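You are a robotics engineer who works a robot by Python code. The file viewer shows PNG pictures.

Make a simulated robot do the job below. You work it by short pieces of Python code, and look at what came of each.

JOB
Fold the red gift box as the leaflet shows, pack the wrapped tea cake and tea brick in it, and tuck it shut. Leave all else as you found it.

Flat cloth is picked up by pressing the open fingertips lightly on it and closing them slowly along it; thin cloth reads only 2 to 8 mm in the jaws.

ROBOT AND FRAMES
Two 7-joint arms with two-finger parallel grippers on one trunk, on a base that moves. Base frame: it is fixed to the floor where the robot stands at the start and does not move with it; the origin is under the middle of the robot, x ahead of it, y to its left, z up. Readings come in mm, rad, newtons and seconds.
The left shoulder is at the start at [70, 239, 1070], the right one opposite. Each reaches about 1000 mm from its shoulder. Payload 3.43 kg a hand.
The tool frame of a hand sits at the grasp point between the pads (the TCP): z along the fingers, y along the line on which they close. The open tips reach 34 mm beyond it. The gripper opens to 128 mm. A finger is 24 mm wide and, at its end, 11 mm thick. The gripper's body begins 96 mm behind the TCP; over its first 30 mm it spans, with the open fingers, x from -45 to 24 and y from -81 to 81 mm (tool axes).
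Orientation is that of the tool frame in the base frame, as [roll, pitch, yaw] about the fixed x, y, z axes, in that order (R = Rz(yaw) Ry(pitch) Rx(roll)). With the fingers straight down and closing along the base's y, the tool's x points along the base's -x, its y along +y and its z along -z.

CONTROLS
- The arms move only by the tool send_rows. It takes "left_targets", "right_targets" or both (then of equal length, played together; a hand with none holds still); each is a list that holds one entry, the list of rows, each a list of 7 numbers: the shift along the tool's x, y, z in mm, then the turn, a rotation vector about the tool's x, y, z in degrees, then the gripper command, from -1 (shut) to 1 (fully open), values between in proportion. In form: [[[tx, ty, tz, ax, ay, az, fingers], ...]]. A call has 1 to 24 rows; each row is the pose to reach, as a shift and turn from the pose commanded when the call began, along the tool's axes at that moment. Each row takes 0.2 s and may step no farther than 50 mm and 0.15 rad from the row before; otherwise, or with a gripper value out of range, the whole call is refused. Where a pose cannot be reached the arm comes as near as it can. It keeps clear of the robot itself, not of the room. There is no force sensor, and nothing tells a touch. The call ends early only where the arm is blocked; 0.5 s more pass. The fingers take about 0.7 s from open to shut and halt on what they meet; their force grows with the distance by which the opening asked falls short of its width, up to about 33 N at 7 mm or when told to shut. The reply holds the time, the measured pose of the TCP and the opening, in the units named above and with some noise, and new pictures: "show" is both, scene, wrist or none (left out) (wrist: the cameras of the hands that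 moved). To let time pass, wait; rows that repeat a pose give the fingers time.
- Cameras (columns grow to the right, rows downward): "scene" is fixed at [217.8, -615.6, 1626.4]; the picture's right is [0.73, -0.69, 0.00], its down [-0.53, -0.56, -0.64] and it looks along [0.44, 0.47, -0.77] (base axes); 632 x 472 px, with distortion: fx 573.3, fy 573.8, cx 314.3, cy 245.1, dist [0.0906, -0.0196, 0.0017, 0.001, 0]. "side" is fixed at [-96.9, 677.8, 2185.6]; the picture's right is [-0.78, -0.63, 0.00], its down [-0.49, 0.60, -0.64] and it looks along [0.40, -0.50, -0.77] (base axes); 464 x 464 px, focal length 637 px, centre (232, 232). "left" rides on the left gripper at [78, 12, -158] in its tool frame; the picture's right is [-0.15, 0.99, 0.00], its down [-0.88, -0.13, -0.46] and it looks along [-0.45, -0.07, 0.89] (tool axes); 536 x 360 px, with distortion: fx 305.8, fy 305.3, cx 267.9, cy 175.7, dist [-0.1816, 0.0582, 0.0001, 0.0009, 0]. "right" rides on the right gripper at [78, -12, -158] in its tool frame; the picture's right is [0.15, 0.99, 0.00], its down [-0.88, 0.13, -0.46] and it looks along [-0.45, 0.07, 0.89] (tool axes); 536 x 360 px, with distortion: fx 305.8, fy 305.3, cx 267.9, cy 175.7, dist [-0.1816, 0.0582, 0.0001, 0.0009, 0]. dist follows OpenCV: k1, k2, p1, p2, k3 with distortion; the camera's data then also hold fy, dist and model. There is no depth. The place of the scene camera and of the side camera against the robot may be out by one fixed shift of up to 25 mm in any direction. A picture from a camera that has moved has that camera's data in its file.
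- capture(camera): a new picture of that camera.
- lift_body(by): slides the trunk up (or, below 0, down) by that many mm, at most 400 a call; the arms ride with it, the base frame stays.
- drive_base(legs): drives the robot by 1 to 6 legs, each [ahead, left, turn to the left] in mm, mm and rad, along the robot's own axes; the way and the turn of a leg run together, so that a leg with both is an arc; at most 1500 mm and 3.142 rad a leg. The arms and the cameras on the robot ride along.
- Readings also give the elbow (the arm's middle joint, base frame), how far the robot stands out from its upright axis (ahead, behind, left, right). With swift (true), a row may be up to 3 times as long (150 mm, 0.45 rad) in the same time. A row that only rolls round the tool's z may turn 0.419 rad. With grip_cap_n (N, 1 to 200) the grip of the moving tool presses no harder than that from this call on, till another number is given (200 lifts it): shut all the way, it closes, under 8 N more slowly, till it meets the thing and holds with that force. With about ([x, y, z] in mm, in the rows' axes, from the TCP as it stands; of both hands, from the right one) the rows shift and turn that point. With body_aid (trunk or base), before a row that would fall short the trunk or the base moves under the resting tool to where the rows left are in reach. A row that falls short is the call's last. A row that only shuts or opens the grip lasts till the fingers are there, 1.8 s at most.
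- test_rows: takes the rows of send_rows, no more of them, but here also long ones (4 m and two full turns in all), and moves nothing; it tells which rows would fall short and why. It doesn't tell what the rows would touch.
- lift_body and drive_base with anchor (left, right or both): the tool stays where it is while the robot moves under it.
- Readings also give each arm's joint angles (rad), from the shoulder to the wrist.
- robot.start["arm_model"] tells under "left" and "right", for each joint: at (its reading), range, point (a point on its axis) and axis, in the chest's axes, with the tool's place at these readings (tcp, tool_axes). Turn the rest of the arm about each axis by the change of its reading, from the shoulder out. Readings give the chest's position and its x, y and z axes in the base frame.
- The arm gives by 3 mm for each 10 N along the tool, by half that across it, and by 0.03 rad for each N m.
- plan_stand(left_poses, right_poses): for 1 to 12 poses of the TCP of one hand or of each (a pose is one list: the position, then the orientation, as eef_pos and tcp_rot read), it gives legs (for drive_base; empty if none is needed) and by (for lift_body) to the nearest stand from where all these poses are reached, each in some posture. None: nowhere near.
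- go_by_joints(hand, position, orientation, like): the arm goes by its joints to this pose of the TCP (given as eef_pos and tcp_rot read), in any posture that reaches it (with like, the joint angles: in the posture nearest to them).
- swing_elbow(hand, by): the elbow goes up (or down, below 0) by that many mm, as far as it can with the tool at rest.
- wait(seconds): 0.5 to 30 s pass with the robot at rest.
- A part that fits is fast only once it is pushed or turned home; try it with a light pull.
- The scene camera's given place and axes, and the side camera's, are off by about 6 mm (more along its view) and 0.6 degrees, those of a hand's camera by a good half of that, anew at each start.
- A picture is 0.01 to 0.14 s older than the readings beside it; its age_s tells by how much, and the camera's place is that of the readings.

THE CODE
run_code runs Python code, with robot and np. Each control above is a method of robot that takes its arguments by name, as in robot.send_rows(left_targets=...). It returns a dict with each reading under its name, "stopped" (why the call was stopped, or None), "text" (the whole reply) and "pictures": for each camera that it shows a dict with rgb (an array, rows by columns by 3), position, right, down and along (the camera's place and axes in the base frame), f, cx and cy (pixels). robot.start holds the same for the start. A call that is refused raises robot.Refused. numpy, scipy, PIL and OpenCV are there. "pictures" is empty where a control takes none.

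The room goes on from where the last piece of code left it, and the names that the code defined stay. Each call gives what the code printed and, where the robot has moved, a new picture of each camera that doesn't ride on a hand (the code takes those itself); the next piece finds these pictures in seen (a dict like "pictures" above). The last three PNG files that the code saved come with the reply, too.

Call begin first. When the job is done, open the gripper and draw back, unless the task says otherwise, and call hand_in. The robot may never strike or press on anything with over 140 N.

Request:
begin()

```text
The code runs in /workdir/runs/start0.
t: 0.0
left_eef_pos: [614.1, 70.1, 904.0]
left_tcp_rot: [3.138, -0.001, -3.141]
left_opening: 128.0
left_joint angles: [1.372, 0.33, -1.072, 1.655, 1.4, -2.012, 1.237]
left_elbow: [477.8, 348.7, 1003.4]
right_eef_pos: [262.6, -509.7, 1006.7]
right_tcp_rot: [-3.142, -0.003, -3.141]
right_opening: 127.8
right_joint angles: [1.133, 1.913, -0.653, 2.328, -1.11, 1.822, -2.601]
right_elbow: [-32.9, -650.9, 1146.1]
trunk travel left (down, up): [-550.0, 390.0]
robot x, y, heading: [-1.5, -3.4, -0.004]
stands out: [664.0, 299.0, 430.0, 734.0]
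chest position: [2.7, -1.5, 1069.2]
chest axes: [[1.0, 0.0, -0.0028], [0.0, 1.0, 0.0016], [0.0028, -0.0016, 1.0]]
at 0 s; pictures: scene, side
```

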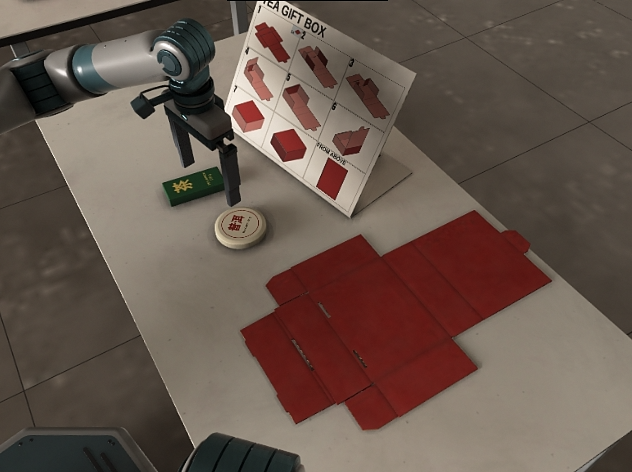

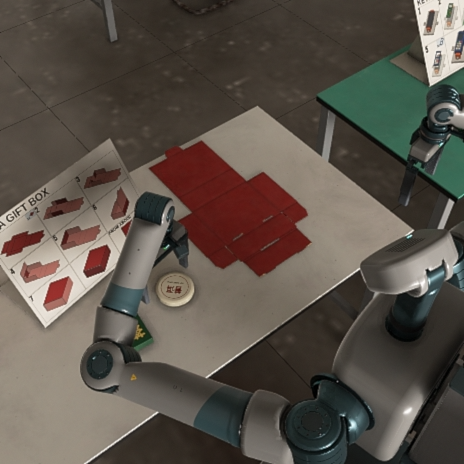

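```python
import numpy as np, json
from PIL import Image
s=robot.start
for k,v in s.items():
    if k not in('pictures','text'): print(k, v)
print({k:{kk:(vv if kk!='rgb' else vv.shape) for kk,vv in v.items()} for k,v in s['pictures'].items()})
sc=s['pictures']['scene']['rgb']
Image.fromarray(sc).crop((210,0,430,220)).resize((1100,1100),Image.LANCZOS).save('a.png')
Image.fromarray(sc).crop((220,190,570,440)).resize((1400,1000),Image.LANCZOS).save('b.png')
l=robot.capture(camera='left')
print(l.keys())
Image.fromarray(l['pictures']['left']['rgb']).resize((1072,720),Image.LANCZOS).save('c.png')
```

```text
stopped None
t 0.0
left_eef_pos [614.1, 70.1, 904.0]
left_tcp_rot [3.138, -0.001, -3.141]
left_opening 128.0
left_joint angles [1.372, 0.33, -1.072, 1.655, 1.4, -2.012, 1.237]
left_elbow [477.8, 348.7, 1003.4]
right_eef_pos [262.6, -509.7, 1006.7]
right_tcp_rot [-3.142, -0.003, -3.141]
right_opening 127.8
right_joint angles [1.133, 1.913, -0.653, 2.328, -1.11, 1.822, -2.601]
right_elbow [-32.9, -650.9, 1146.1]
trunk travel left (down, up) [-550.0, 390.0]
robot x, y, heading [-1.5, -3.4, -0.004]
stands out [664.0, 299.0, 430.0, 734.0]
chest position [2.7, -1.5, 1069.2]
chest axes [[1.0, 0.0, -0.0028], [0.0, 1.0, 0.0016], [0.0028, -0.0016, 1.0]]
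arm_model {'left': {'at': [1.37096, 0.33022, -1.07093, 1.65422, 1.3994, -2.01149, 1.23726], 'range': [[-1.15192, 2.96706], [-0.40143, 2.56563], [-2.56563, 2.56563], [0.03491, 2.51327], [-2.86234, 2.86234], [-2.00713, 2.00713], [-3.00197, 3.00197]], 'point': [[67.0, 165.0, 0.3], [67.0, 241.2, 0.2], [186.2, 282.8, -23.7], [476.6, 352.9, -65.8], [539.5, 269.2, -24.4], [606.9, 73.8, 73.9], [607.1, 73.7, 18.9]], 'axis': [[0.0, -1.0, 0.0016], [0.1957, 0.0016, 0.9807], [-0.9277, -0.324, 0.1857], [-0.0194, -0.4548, -0.8904], [-0.2944, 0.8536, -0.4297], [-0.9448, -0.3277, -0.0036], [-0.0046, 0.002, 1.0]], 'slides': [False, False, False, False, False, False, False], 'tcp': [607.9, 73.4, -162.1], 'tool_axes': [[-1.0, -0.0003, -0.0046], [-0.0003, 1.0, -0.002], [0.0046, -0.002, -1.0]]}, 'right': {'at': [1.13359, 1.9134, -0.65258, 2.32844, -1.11073, 1.8216, -2.60072], 'range': [[-1.15192, 2.96706], [-0.40143, 2.56563], [-2.56563, 2.56563], [0.03491, 2.51327], [-2.86234, 2.86234], [-2.00713, 2.00713], [-3.00197, 3.00197]], 'point': [[67.0, -161.5, 0.8], [67.0, -237.7, 0.9], [27.8, -358.7, 19.3], [-35.7, -647.7, 77.8], [65.5, -620.8, 119.0], [255.3, -506.5, 176.4], [255.6, -506.6, 121.4]], 'axis': [[0.0, -1.0, 0.0016], [-0.4209, -0.0015, -0.9071], [-0.3047, -0.9417, 0.1429], [-0.4232, 0.2683, 0.8654], [0.8292, 0.4995, 0.2507], [-0.515, 0.8572, -0.0046], [0.0046, -0.0026, -1.0]], 'slides': [False, False, False, False, False, False, False], 'tcp': [256.4, -507.1, -59.6], 'tool_axes': [[-1.0, 0.0, -0.0046], [0.0, 1.0, -0.0026], [0.0046, -0.0026, -1.0]]}}
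{'scene': {'position': array([ 217.8, -615.6, 1626.4]), 'right': array([ 0.7267, -0.687 ,  0.    ]), 'down': array([-0.5276, -0.5581, -0.6405]), 'along': array([ 0.44  ,  0.4654, -0.768 ]), 'f': 573.3, 'cx': 314.3, 'cy': 245.1, 'fy': 573.8, 'dist': array([ 0.0906, -0.0196,  0.0017,  0.001 ,  0.    ]), 'model': 'radial', 'age_s': 0.079, 'rgb': (472, 632, 3)}, 'right': {'position': array([ 184.2, -522.2, 1164.8]), 'right': array([-1.468e-01,  9.891e-01,  2.000e-04]), 'down': array([0.8813, 0.1307, 0.454 ]), 'along': array([ 0.4491,  0.0668, -0.8909]), 'f': 305.8, 'cx': 267.9, 'cy': 175.7, 'fy': 305.3, 'dist': array([-1.816e-01,  5.820e-02,  1.000e-04,  9.000e-04,  0.000e+00]), 'model': 'radial', 'age_s': 0.105, 'rgb': (360, 536, 3)}, 'left': {'position': array([ 535.3,   80.9, 1061.8]), 'right': array([1.452e-01, 9.894e-01, 3.000e-04]), 'down': array([ 0.8807, -0.1293,  0.4557]), 'along': array([ 0.451 , -0.066 , -0.8901]), 'f': 305.8, 'cx': 267.9, 'cy': 175.7, 'fy': 305.3, 'dist': array([-1.816e-01,  5.820e-02,  1.000e-04,  9.000e-04,  0.000e+00]), 'model': 'radial', 'age_s': 0.099, 'rgb': (360, 536, 3)}, 'side': {'position': array([ -96.9,  677.8, 2185.6]), 'right': array([-0.7757, -0.6311,  0.    ]), 'down': array([-0.4852,  0.5963, -0.6396]), 'along': array([ 0.4037, -0.4961, -0.7687]), 'f': 637.4, 'cx': 232.0, 'cy': 232.0, 'age_s': 0.093, 'rgb': (464, 464, 3)}}
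dict_keys(['stopped', 'text', 'taken', 'pictures'])
at 0 s; pictures: a.png, b.png, c.png
```

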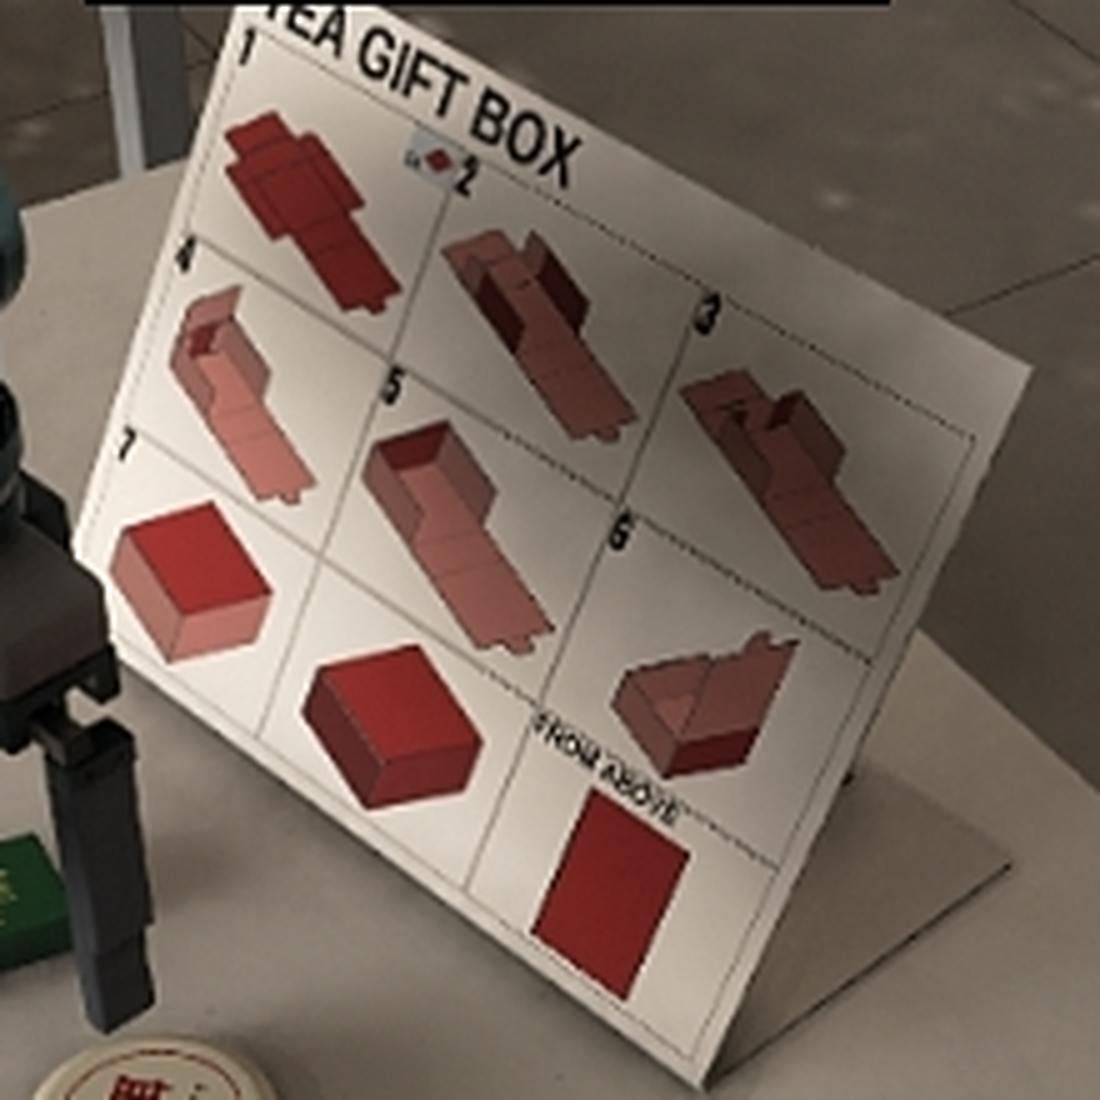

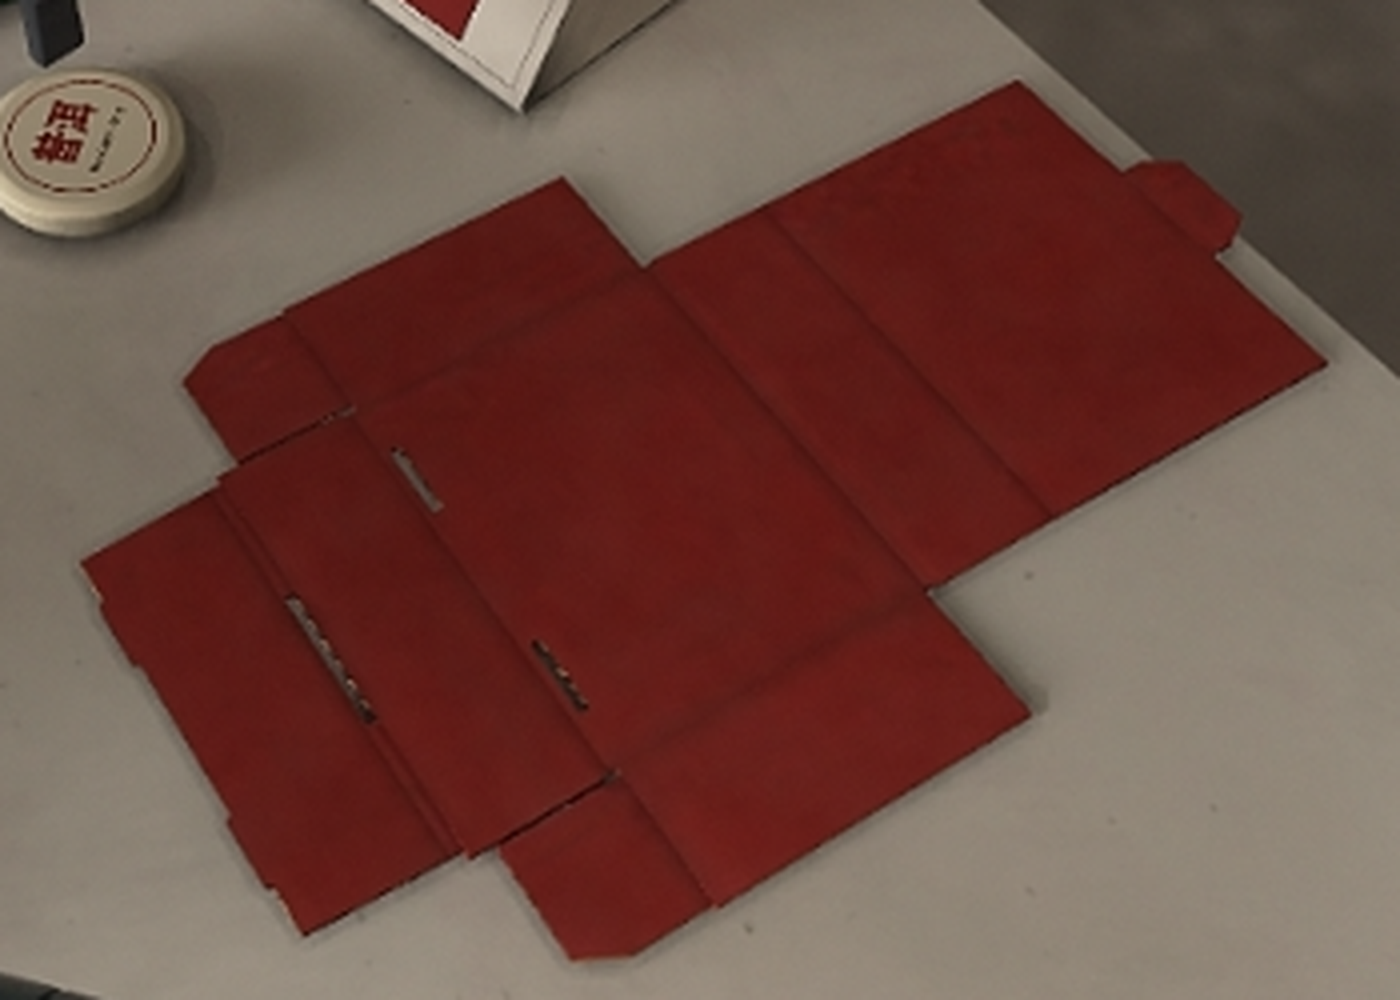

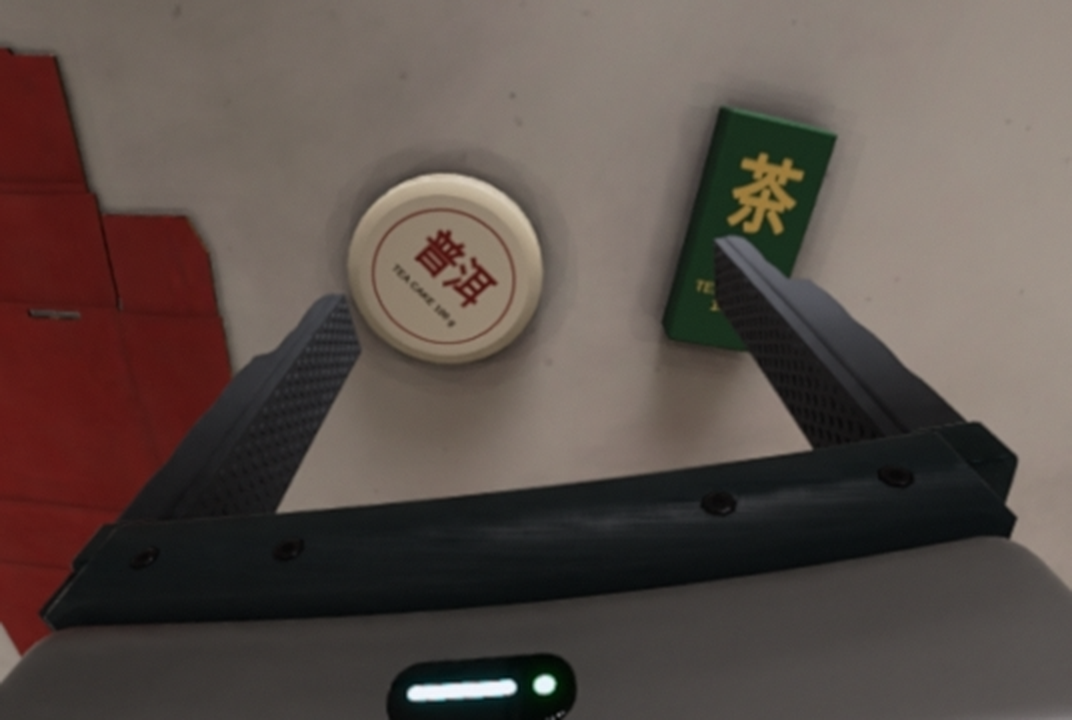

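```python
import cv2
from scipy.spatial.transform import Rotation as Rot
from PIL import ImageDraw
np.set_printoptions(precision=1,suppress=True,linewidth=160)
def camR(c): return np.array([c['right'],c['down'],c['along']],float)
def camK(c): return np.array([[c['f'],0,c['cx']],[0,c.get('fy',c['f']),c['cy']],[0,0,1.]])
def camD(c): return np.array(c.get('dist',np.zeros(5)),float)
def ray(c,uv):
    p=cv2.undistortPointsIter(np.array([[uv]],float),camK(c),camD(c),None,None,(cv2.TERM_CRITERIA_COUNT,50,0))[0,0]
    d=camR(c).T@np.array([p[0],p[1],1]); return np.array(c['position'],float),d/np.linalg.norm(d)
def onz(c,uv,z):
    o,d=ray(c,uv); return o+d*(z-o[2])/d[2]
def proj(c,P):
    P=np.atleast_2d(np.array(P,float)); Q=(P-c['position'])@camR(c).T
    uv,_=cv2.projectPoints(Q,np.zeros(3),np.zeros(3),camK(c),camD(c)); return uv[:,0]
def tri(obs):
    A=np.zeros((3,3));b=np.zeros(3);rs=[]
    for c,uv in obs:
        o,d=ray(c,uv);M=np.eye(3)-np.outer(d,d);A+=M;b+=M@o;rs.append((o,M))
    p=np.linalg.solve(A,b);return p,[float(np.linalg.norm(M@(p-o))) for o,M in rs]
S0=s['pictures']['scene'];D0=s['pictures']['side'];L0=l['pictures']['left']
print(tri([(S0,(240,222)),(D0,(175,288)),(L0,(222,137))]))
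print(tri([(S0,(361,234.3)),(D0,(173,224))]))
print(tri([(S0,(478,369)),(D0,(264,171))]))
print(tri([(S0,(552,281)),(D0,(201,141))]))
print(tri([(S0,(296.5,423.5)),(D0,(311,243))]))
print(tri([(S0,(240.5,330.5)),(D0,(260,277)),(L0,(28,28))]))
Image.fromarray(D0['rgb']).crop((130,120,330,320)).resize((1000,1000),Image.LANCZOS).save('a.png')
Image.fromarray(D0['rgb']).crop((0,130,200,330)).resize((1000,1000),Image.LANCZOS).save('b.png')
```

```text
(array([625.1,  26.5, 799.9]), [1.353105487455374, 1.2856724055983182, 2.3941886770423495])
(array([ 790.8, -144.4,  779.4]), [2.1717739685832735, 2.1717739685833046])
(array([ 711.6, -474.3,  791. ]), [1.7466714412959137, 1.7466714412956594])
(array([ 955. , -458.3,  785.5]), [2.8852431138448598, 2.8852431138450916])
(array([ 442.2, -339.3,  779.5]), [0.440656924821485, 0.44065692482155744])
(array([ 486.6, -151.7,  770.8]), [3.771560426475637, 7.070951111926909, 6.730286016720741])
at 0 s; pictures: a.png, b.png
```

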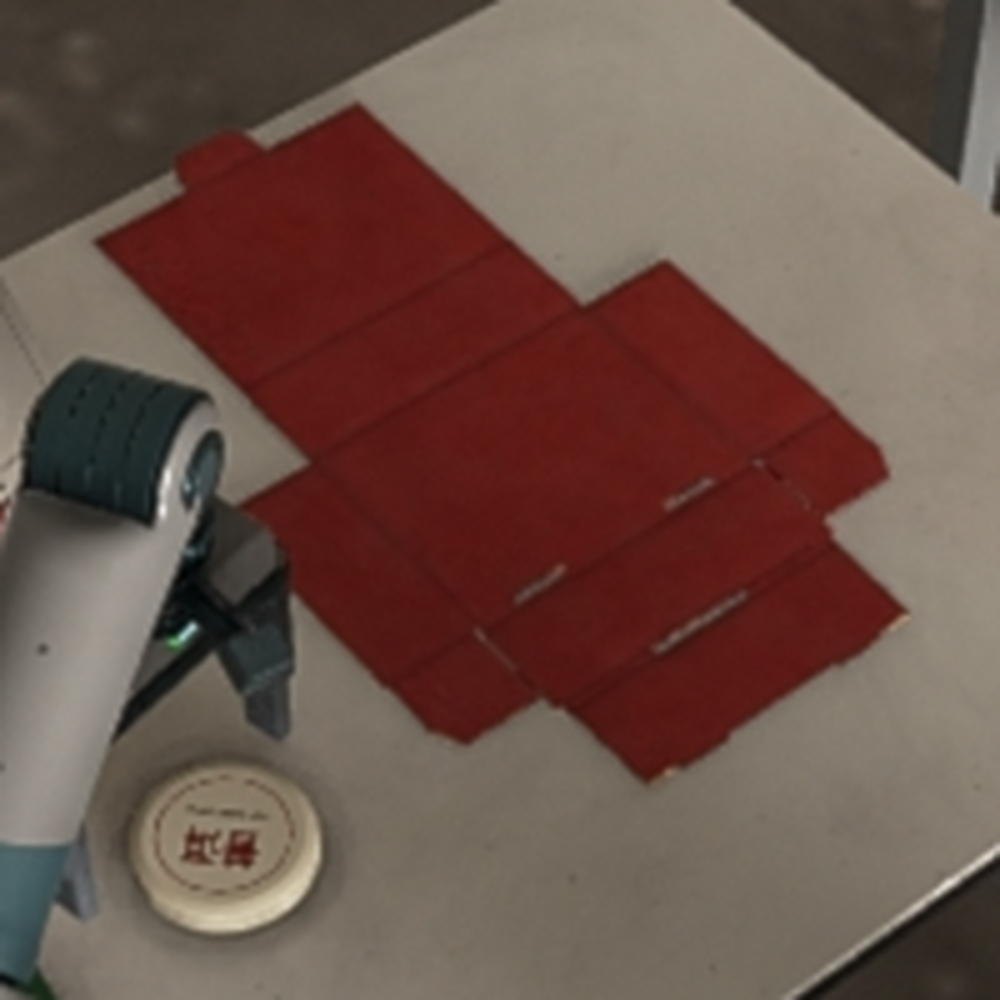

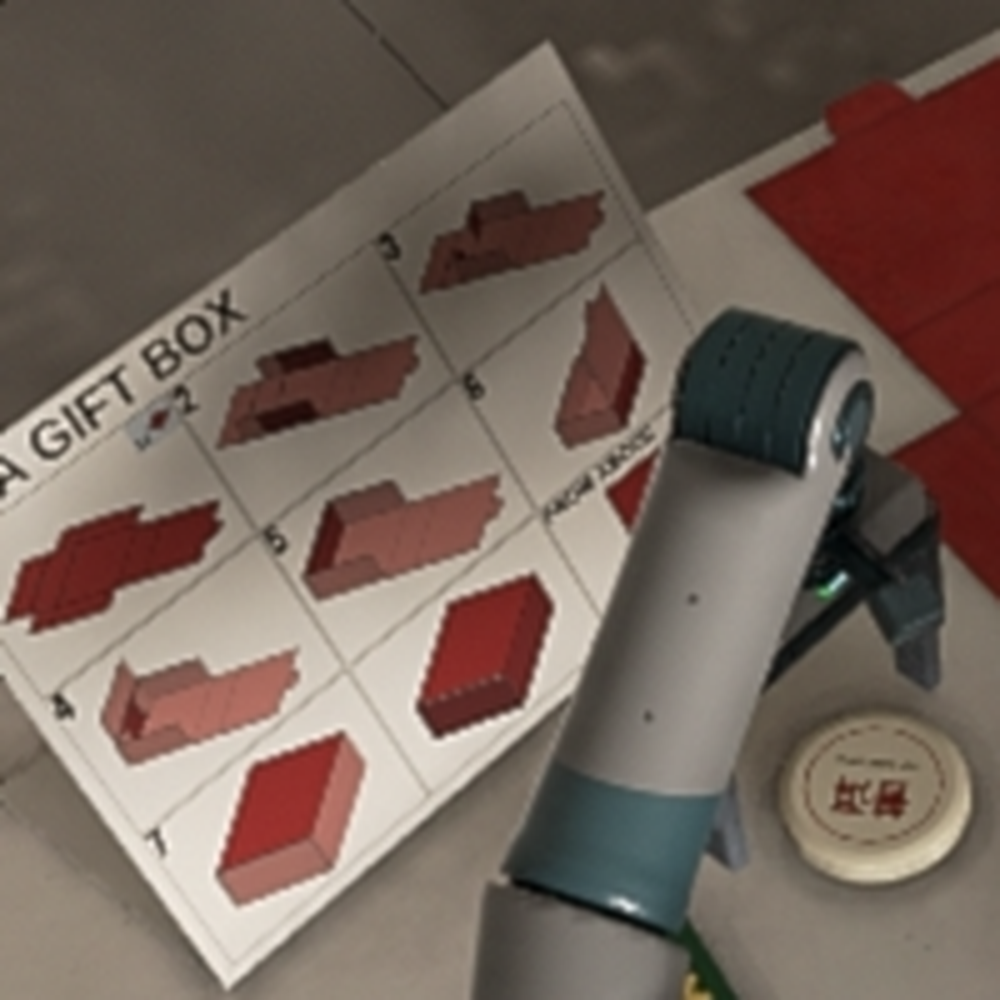

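```python
for nm,uv in dict(t1=(258,106),t2=(413,231),t3=(88,463),t4=(131,174)).items(): print(nm,onz(D0,uv,780))
for nm,uv in dict(g1=(317,97),g2=(463,197),g3=(415,36)).items(): print(nm,onz(D0,uv,780))
for nm,uv in dict(e1=(38,122),e2=(190,445),e3=(631,352),e4=(396,127),lf1=(351,217),lf2=(228,135),lf3=(412,174)).items(): print(nm,onz(S0,uv,780))
print('leaflet top', tri([(S0,(416,73.5)),(D0,(109.6,138))]), tri([(S0,(228,135)),(D0,(45.5,328))]))
def rpy2R(r): return Rot.from_euler('xyz',r).as_matrix()
def R2rpy(R): return Rot.from_matrix(R).as_euler('xyz')
def unit(v): v=np.array(v,float); return v/np.linalg.norm(v)
def Rzy(z,y):
    z=unit(z); y=np.array(y,float); y=unit(y-z*(y@z)); return np.column_stack([np.cross(y,z),y,z])
def Rax(ax,deg): return Rot.from_rotvec(unit(ax)*np.radians(deg)).as_matrix()
cmd={h:[np.array(s[h+'_eef_pos'],float),rpy2R(s[h+'_tcp_rot']),128.] for h in('left','right')}
last=dict(s)
def meas(h): return np.array(last[h+'_eef_pos'],float),rpy2R(last[h+'_tcp_rot']),last[h+'_opening']
def upd(r):
    for k,v in r.items():
        if k!='pictures': last[k]=v
    return r
def sync(h):
    p,R,o=meas(h); cmd[h][0]=p; cmd[h][1]=R
def rep():
    for h in('left','right'):
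        p,R,o=meas(h); print(h,'p',p,'err',p-cmd[h][0],'rot err deg',np.degrees(Rot.from_matrix(R@cmd[h][1].T).as_rotvec()),'open',o,'q',last[h+'_joint angles'],'elb',last[h+'_elbow'])
def fill(h,wps):
    out=[];cur=cmd[h]
    for w in wps:
        w=list(w)+[None]*(3-len(w))
        cur=[np.array(w[0],float) if w[0] is not None else cur[0], w[1] if w[1] is not None else cur[1], float(w[2]) if w[2] is not None else cur[2]]
        out.append(cur)
    return out
def nsteps(a,b,v,w):
    return max(1,int(np.ceil(max(np.linalg.norm(b[0]-a[0])/v,Rot.from_matrix(a[1].T@b[1]).magnitude()/w))))
def interp(a,b,n):
    rv=Rot.from_matrix(a[1].T@b[1]).as_rotvec()
    return [[a[0]+(b[0]-a[0])*i/n,a[1]@Rot.from_rotvec(rv*i/n).as_matrix(),a[2]+(b[2]-a[2])*i/n] for i in range(1,n+1)]
def torows(base,seq):
    return [[*map(float,base[1].T@(p-base[0])),*map(float,np.degrees(Rot.from_matrix(base[1].T@R).as_rotvec())),float(np.clip(g/64-1,-1,1))] for p,R,g in seq]
def plan(left,right,v,w):
    W={h:fill(h,x) for h,x in(('left',left),('right',right)) if x}
    n=max(len(x) for x in W.values())
    for h in W: W[h]=[cmd[h]]+W[h]+[W[h][-1]]*(n-len(W[h]))
    seq={h:[] for h in W}
    for i in range(n):
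        k=max(nsteps(W[h][i],W[h][i+1],v,w) for h in W)
        for h in W: seq[h]+=interp(W[h][i],W[h][i+1],k)
    return seq
def go(left=None,right=None,v=35,w=0.12,**kw):
    seq=plan(left,right,v,w); N=len(next(iter(seq.values())))
    for i in range(0,N,24):
        a={h+'_targets':[torows(cmd[h],seq[h][i:i+24])] for h in seq}
        r=upd(robot.send_rows(**a,**kw))
        for h in seq: cmd[h]=list(seq[h][i:i+24][-1])
        if r['stopped']:
            print('STOPPED',r['stopped'],r['text'])
            for h in seq: sync(h)
            raise RuntimeError('stopped')
        for h in seq:
            if np.linalg.norm(meas(h)[0]-cmd[h][0])>12:
                print('OFF',r['text']); raise RuntimeError('off')
    return r
def test(h,wps):
    W=fill(h,wps); r=robot.test_rows(**{h+'_targets':[torows(cmd[h],W)]}); print(r['text']); return r
def cap(c): return robot.capture(camera=c)['pictures'][c]
def show(c,name,box=None,k=2,rot=0,gam=1):
    a=c['rgb'] if isinstance(c,dict) else c
    if gam!=1: a=(255*(a/255.)**gam).astype(np.uint8)
    im=Image.fromarray(a)
    if box: im=im.crop(box)
    im=im.resize((int(im.width*k),int(im.height*k)),Image.LANCZOS)
    if rot: im=im.rotate(rot,expand=True)
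    im.save(name)
RD=Rzy([0,0,-1],[0,1,0])
test('right',[([600,-400,1050],RD)])
test('left',[([520,70,1000],RD),([580,70,1050],Rax([0,1,0],-35)@RD)])
```

```text
t1 [ 927.3 -722.2  780. ]
t2 [ 240.3 -560.4  780. ]
t3 [469.4 484.7 780. ]
t4 [1032.3 -213.2  780. ]
g1 [ 797.7 -890.6  780. ]
g2 [ 189.  -773.7  780. ]
g3 [  714.5 -1437.    780. ]
e1 [495.7 597.3 780. ]
e2 [ 306.7 -254.9  780. ]
e3 [ 921.6 -619.5  780. ]
e4 [1083.2   25.6  780. ]
lf1 [ 806.5 -100.   780. ]
lf2 [784.  269.5 780. ]
lf3 [ 990.  -102.4  780. ]
leaflet top (array([ 951.6, -101.3, 1046.2]), [4.606108019217406, 4.6061080192172446]) (array([818.9, 310.6, 746.1]), [10.1395997383657, 10.13959973836573])
every row is in reach
every row is in reach
at 0 s; pictures: scene, side
```

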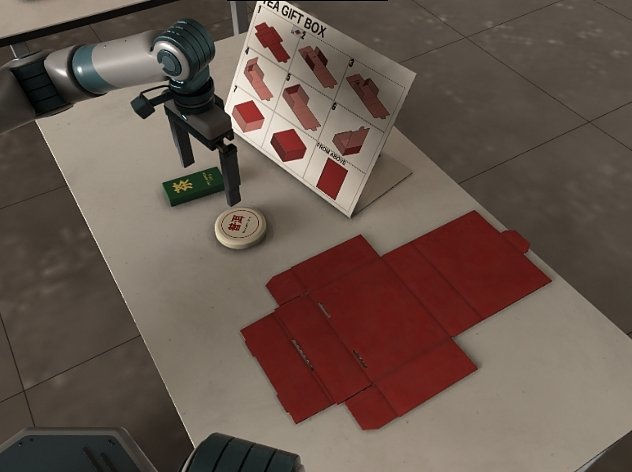

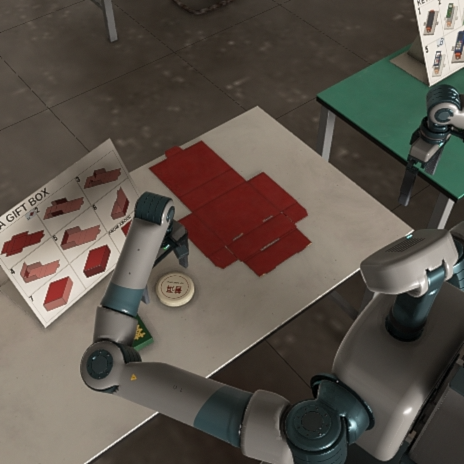

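```python
Rl=Rax([0,1,0],-48)@RD
go(left=[([600,70,980],RD),([720,85,1040],Rl)],right=[([400,-450,1030],RD),([600,-300,1030],Rax([0,0,1],-12)@RD)])
rep()
L1=cap('left');R1=cap('right')
show(L1,'a.png',k=3,rot=180);show(R1,'b.png',k=3,rot=180)
```

```text
left p [ 718.9   86.5 1039.8] err [-1.1  1.5 -0.2] rot err deg [-0.1  0.4  0.1] open 128.0 q [1.765, 0.487, -1.464, 1.874, 0.972, -1.545, 1.367] elb [454.2, 412.9, 1149.6]
right p [ 598.8 -300.8 1032.2] err [-1.2 -0.8  2.2] rot err deg [ 0.1 -0.1 -0.1] open 127.8 q [-0.724, 2.459, 0.798, 1.682, -0.962, 1.374, -2.246] elb [317.9, -491.1, 1316.0]
at 5 s; pictures: scene, side, a.png, b.png
```

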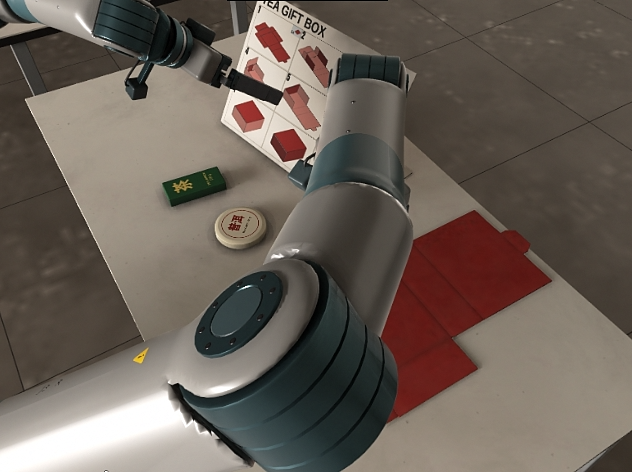

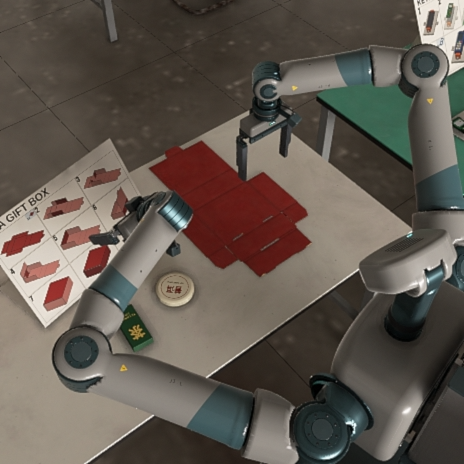

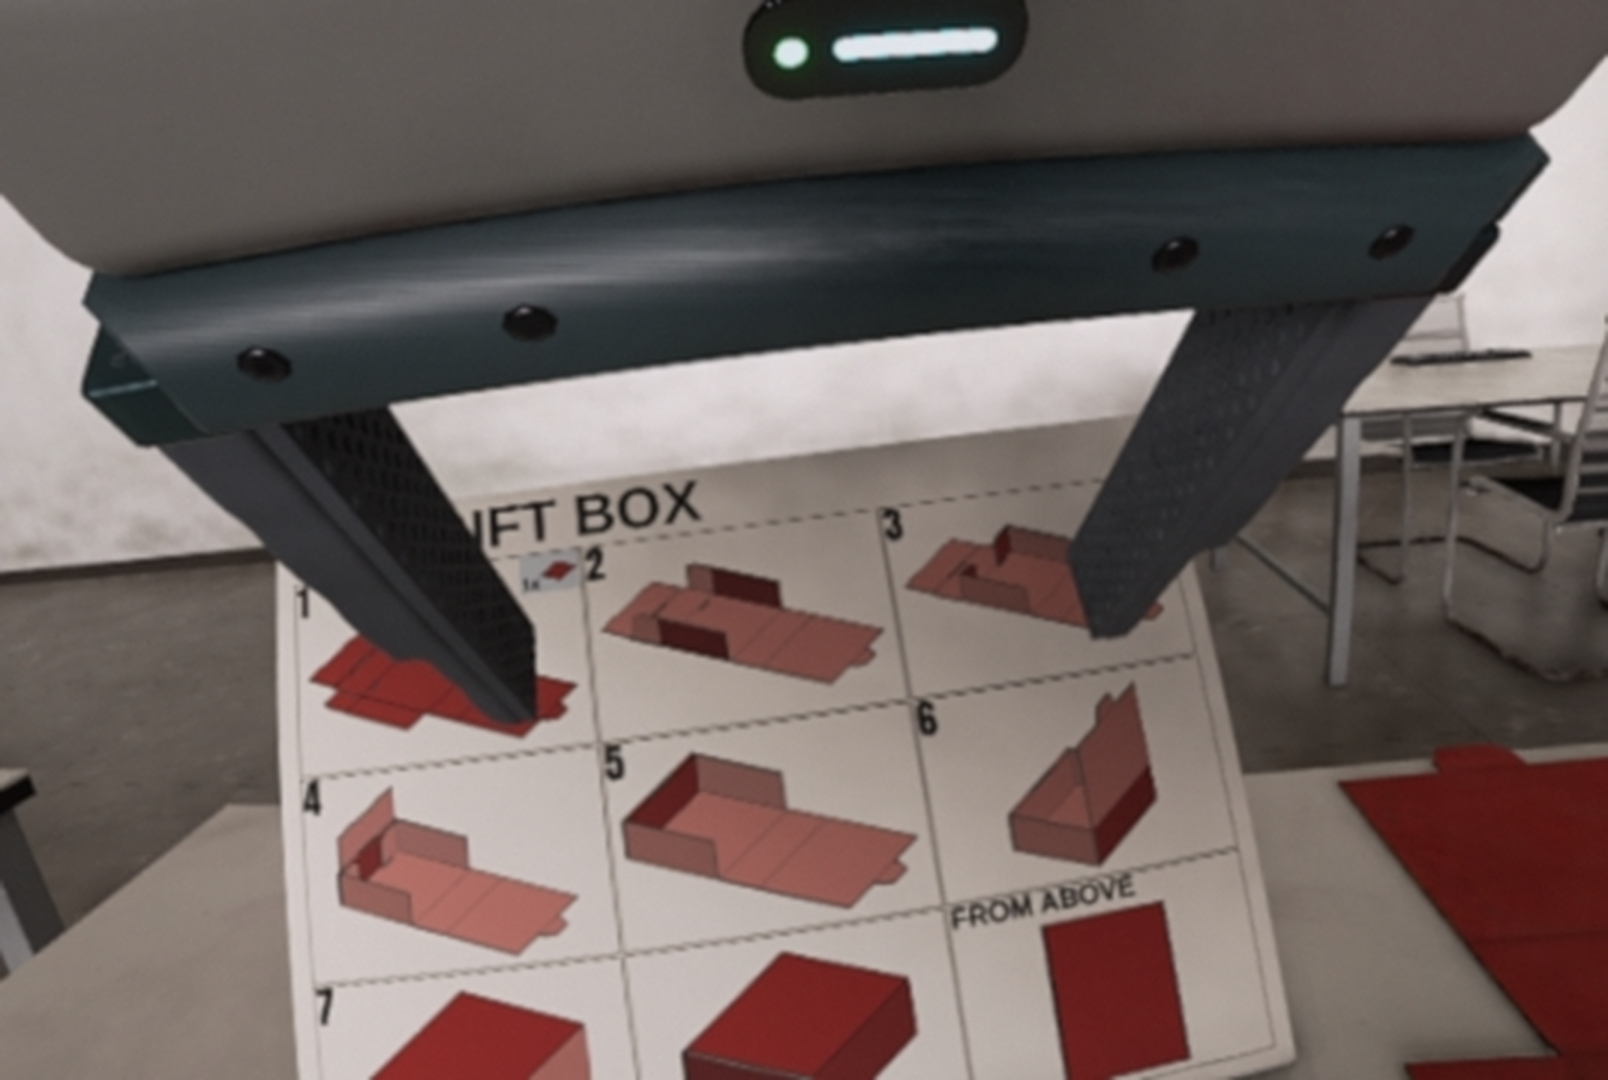

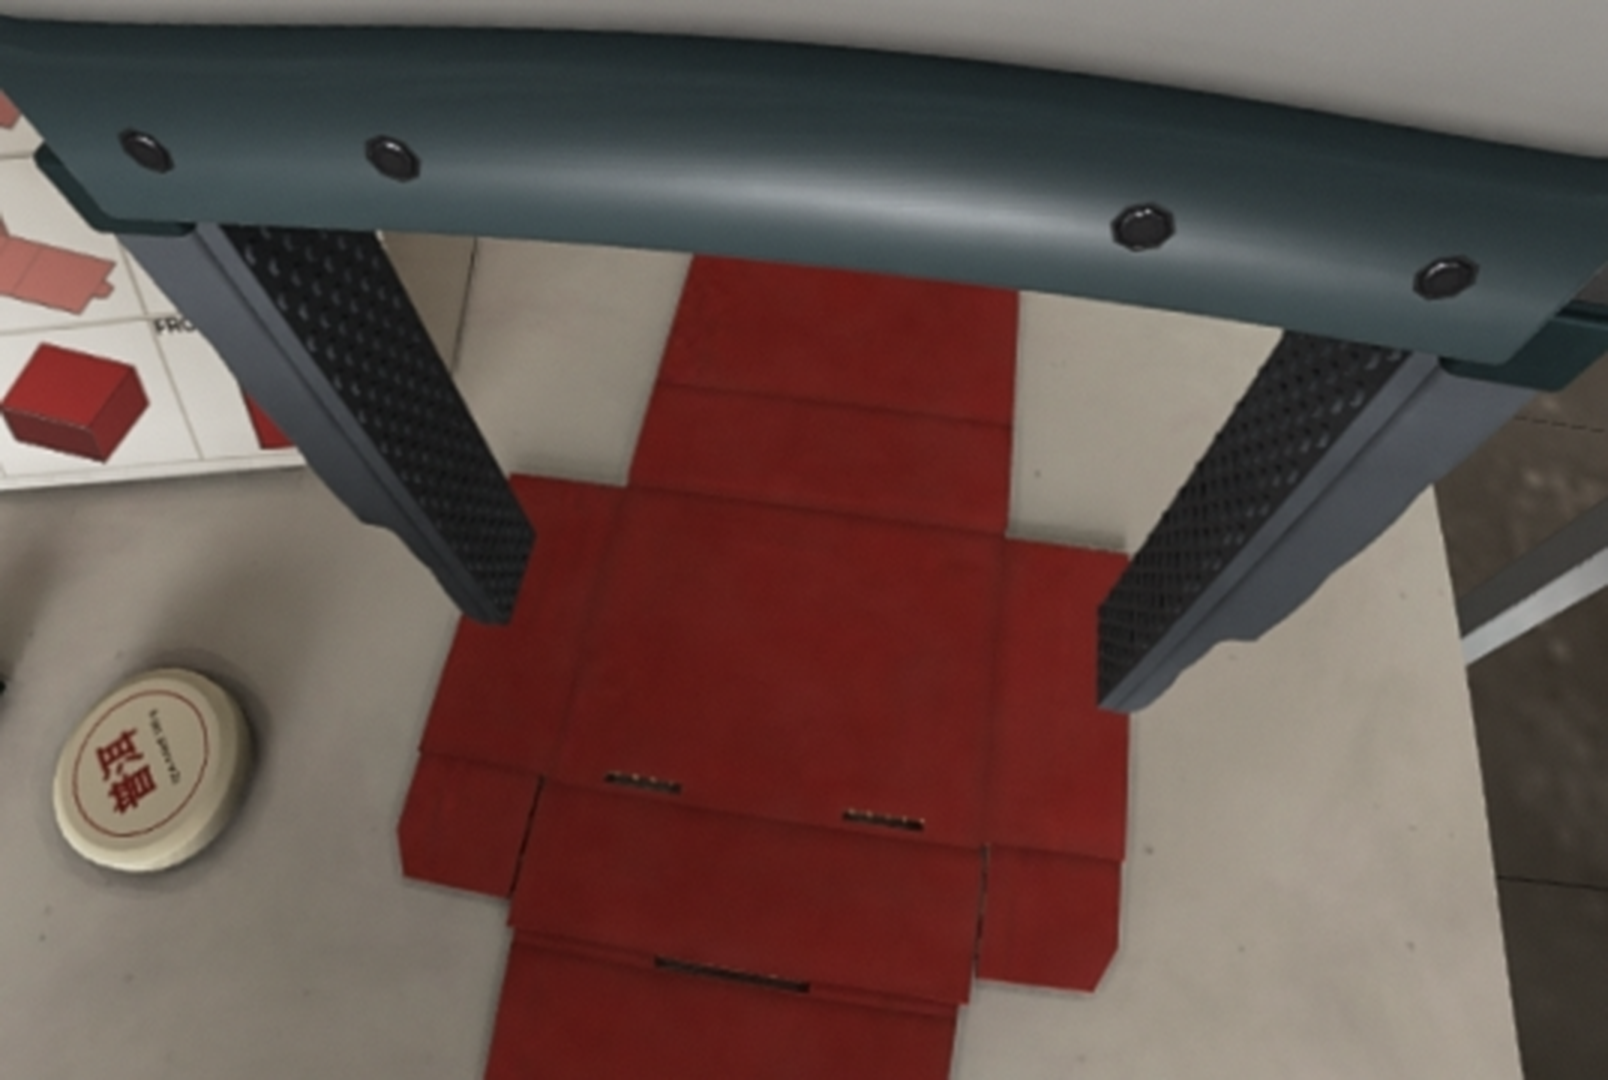

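```python
go(left=[([750,60,940],Rl)],right=[([500,-280,1000],Rax([0,0,1],-12)@RD)])
L2=cap('left');R2=cap('right')
show(L2,'a.png',k=3,rot=180,gam=0.8);show(R2,'b.png',k=3,rot=180,gam=0.7)
rep()
```

```text
left p [747.1  62.4 940.7] err [-2.9  2.4  0.7] rot err deg [-0.1  0.4 -0. ] open 128.0 q [1.623, 0.424, -1.545, 1.803, 0.803, -1.454, 1.419] elb [471.5, 386.6, 1088.3]
right p [ 498.7 -281.2  999.8] err [-1.3 -1.2 -0.2] rot err deg [ 0.1 -0.1 -0.1] open 127.8 q [-0.6, 2.37, 0.754, 2.053, -1.005, 1.271, -2.018] elb [270.7, -521.9, 1318.3]
at 6 s; pictures: scene, side, a.png, b.png
```

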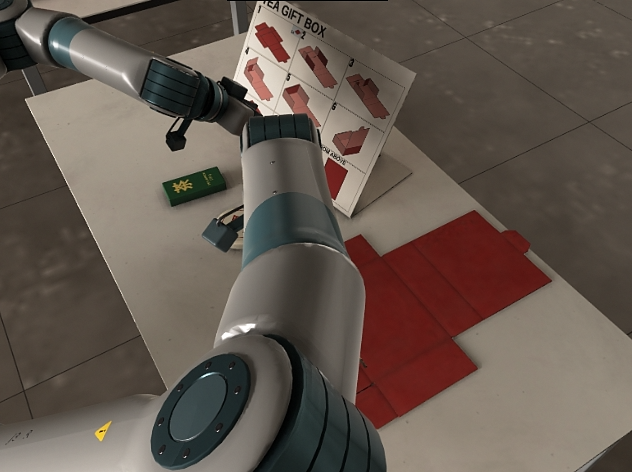

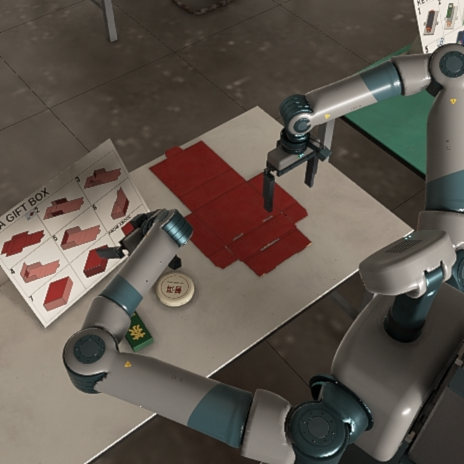

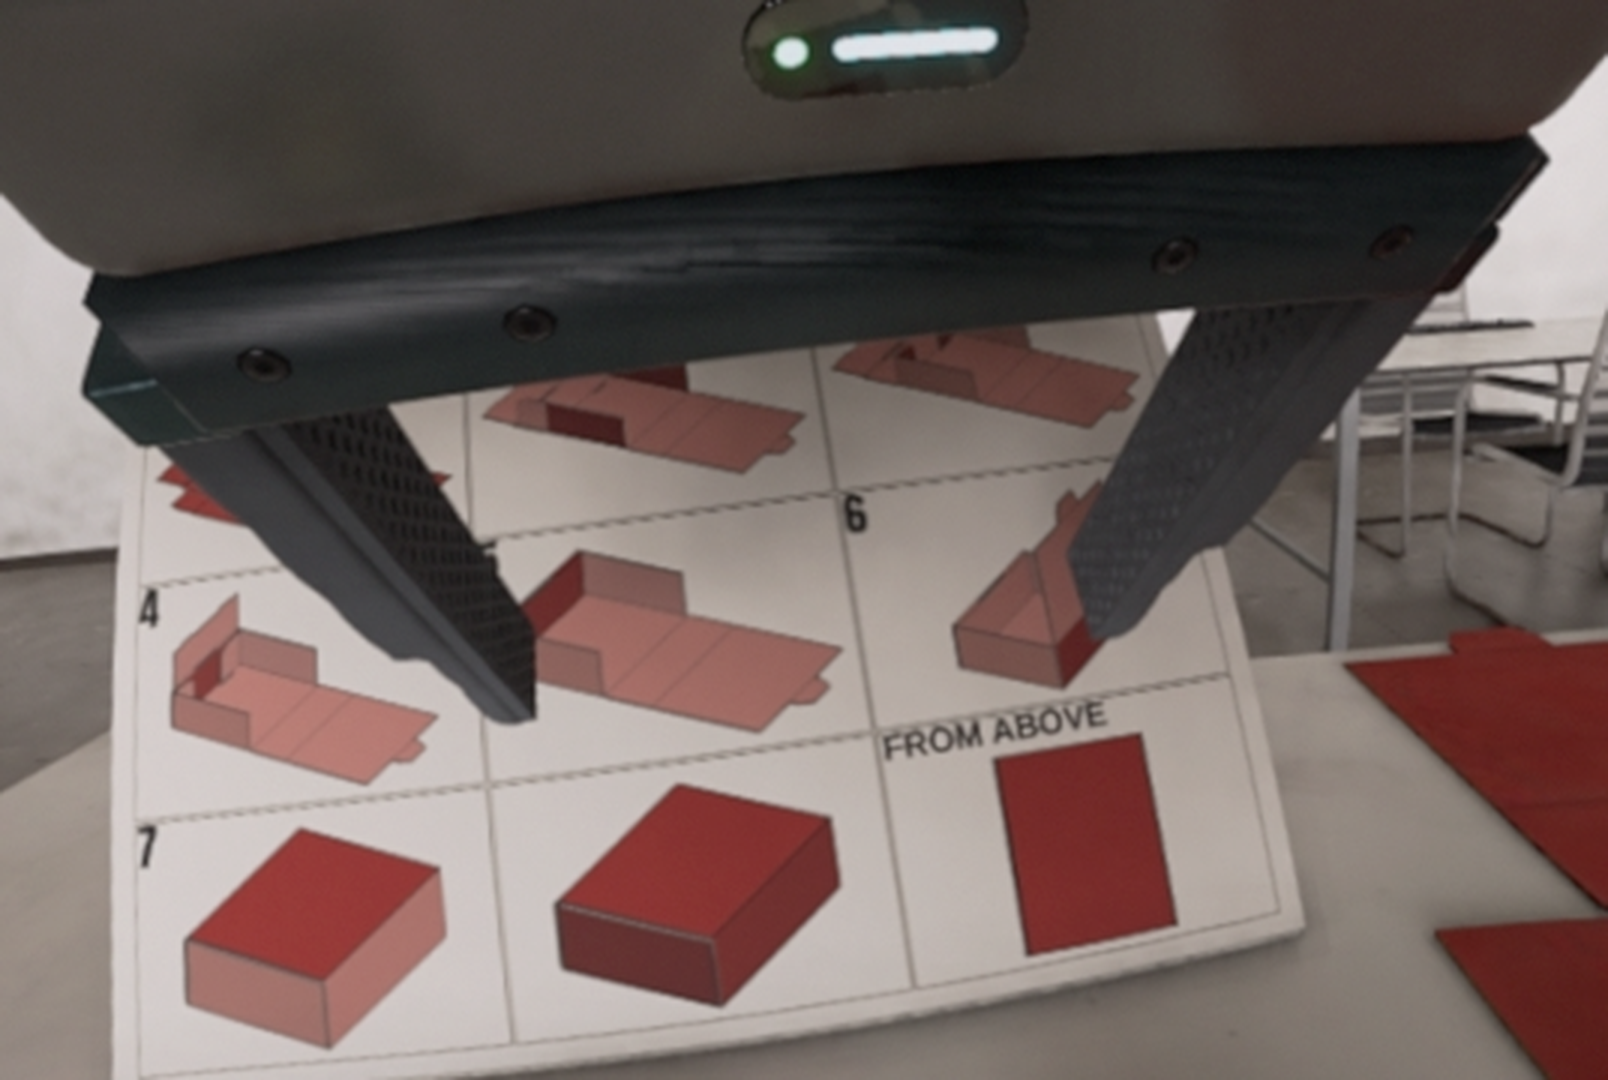

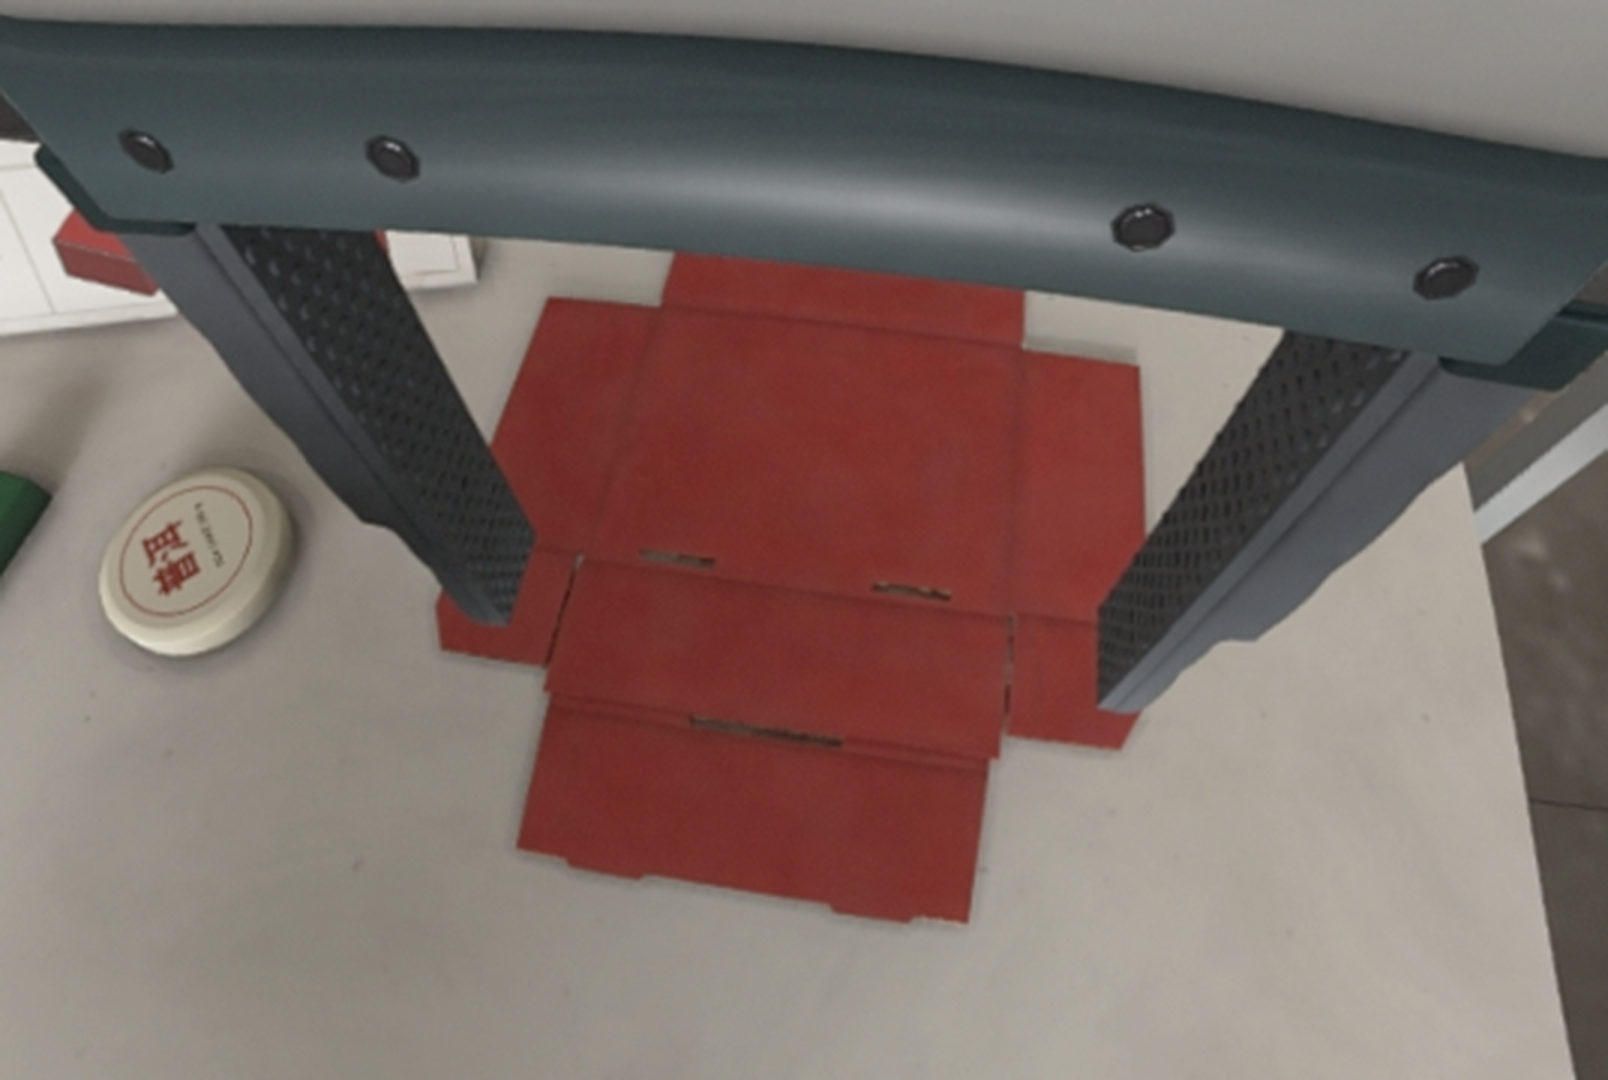

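```python
go(left=[([650,80,980],Rl),([500,120,1000],RD)],right=[([480,-250,1000],RD)])
r=upd(robot.swing_elbow(hand='right',by=-250)); print(r['text'])
r=upd(robot.drive_base(legs=[[-10,-145,-0.21]])); print(r['text'])
sync('left');sync('right')
for i in range(3):
    r=upd(robot.wait(seconds=0.5)); print(r['left_eef_pos'],r['left_tcp_rot'],r['right_eef_pos'],r['right_tcp_rot'],r['robot x, y, heading'])
```

```text
t: 10.9
left_eef_pos: [498.0, 121.4, 1001.8]
left_tcp_rot: [3.141, 0.003, 3.139]
left_opening: 128.0
left_joint angles: [1.836, 0.583, -1.424, 2.016, 1.895, -1.733, 1.471]
left_elbow: [431.8, 449.0, 1173.7]
right_eef_pos: [478.4, -251.1, 1001.4]
right_tcp_rot: [3.14, 0.007, 3.137]
right_opening: 127.8
right_joint angles: [-1.152, 2.241, 1.538, 2.126, -1.201, 1.681, -1.895]
right_elbow: [337.0, -556.0, 1191.4]
right hand out of reach, approached as far as the arm can: row 1
trunk travel left (down, up): [-550.0, 390.0]
robot x, y, heading: [-1.5, -3.4, -0.004]
stands out: [545.0, 299.0, 519.0, 626.0]
chest position: [4.3, 0.9, 1071.1]
chest axes: [[1.0, -0.0001, -0.0041], [0.0001, 1.0, 0.0007], [0.0041, -0.0007, 1.0]]
t: 13.0
left_eef_pos: [487.6, -126.1, 1001.2]
left_tcp_rot: [-3.137, -0.002, 2.928]
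left_opening: 128.0
left_joint angles: [1.834, 0.586, -1.422, 2.016, 1.897, -1.733, 1.47]
left_elbow: [490.7, 207.6, 1172.2]
right_eef_pos: [392.4, -486.9, 1001.3]
right_tcp_rot: [3.141, 0.004, 2.925]
right_opening: 127.8
right_joint angles: [-1.15, 2.241, 1.536, 2.126, -1.199, 1.679, -1.895]
right_elbow: [188.4, -754.4, 1190.9]
trunk travel left (down, up): [-552.0, 388.0]
robot x, y, heading: [-22.5, -142.9, -0.208]
stands out: [544.0, 299.0, 521.0, 625.0]
chest position: [-21.0, -143.8, 1070.6]
chest axes: [[0.978, -0.2087, -0.0039], [0.2087, 0.978, 0.0001], [0.0038, -0.0009, 1.0]]
[487.5, -126.4, 1001.2] [-3.139, -0.002, 2.928] [392.3, -487.2, 1001.3] [3.141, 0.004, 2.925] [-22.5, -142.8, -0.208]
[487.5, -126.4, 1001.2] [-3.139, -0.002, 2.928] [392.3, -487.2, 1001.3] [3.139, 0.004, 2.925] [-22.5, -142.8, -0.208]
[487.5, -126.4, 1001.2] [-3.139, -0.002, 2.928] [392.3, -487.2, 1001.3] [3.139, 0.004, 2.925] [-22.5, -142.8, -0.208]
at 15 s; pictures: scene, side
```

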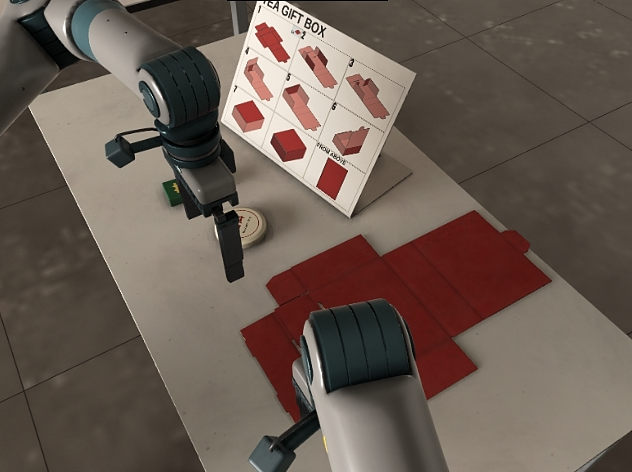

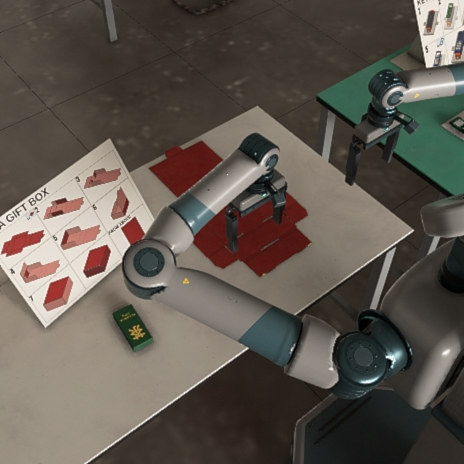

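```python
AM=s['arm_model']
def fk_chest(h,q,pts=False):
    m=AM[h];R=np.eye(3);t=np.zeros(3);P=[]
    for i in range(7):
        p=np.array(m['point'][i]);P.append(R@p+t)
        Ri=Rot.from_rotvec(unit(m['axis'][i])*(q[i]-m['at'][i])).as_matrix()
        t=R@(p-Ri@p)+t;R=R@Ri
    T=np.array(m['tool_axes']).T
    out=(R@np.array(m['tcp'])+t,R@T)
    return out+(np.array(P),) if pts else out
def chest():
    A=np.array(last['chest axes']); return np.array(last['chest position']),A
for h in('left','right'):
    p,R=fk_chest(h,last[h+'_joint angles']);c,A=chest()
    print(h,c+A@p,c+A.T@p,last[h+'_eef_pos'])
```

```text
left [ 433.4   80.4 1005.7] [ 485.  -124.5 1002.2] [487.5, -126.4, 1001.2]
right [ 492.2 -287.1 1006.3] [ 388.7 -483.9 1002.3] [392.3, -487.2, 1001.3]
at 15 s; pictures: none, as the robot has not moved
```

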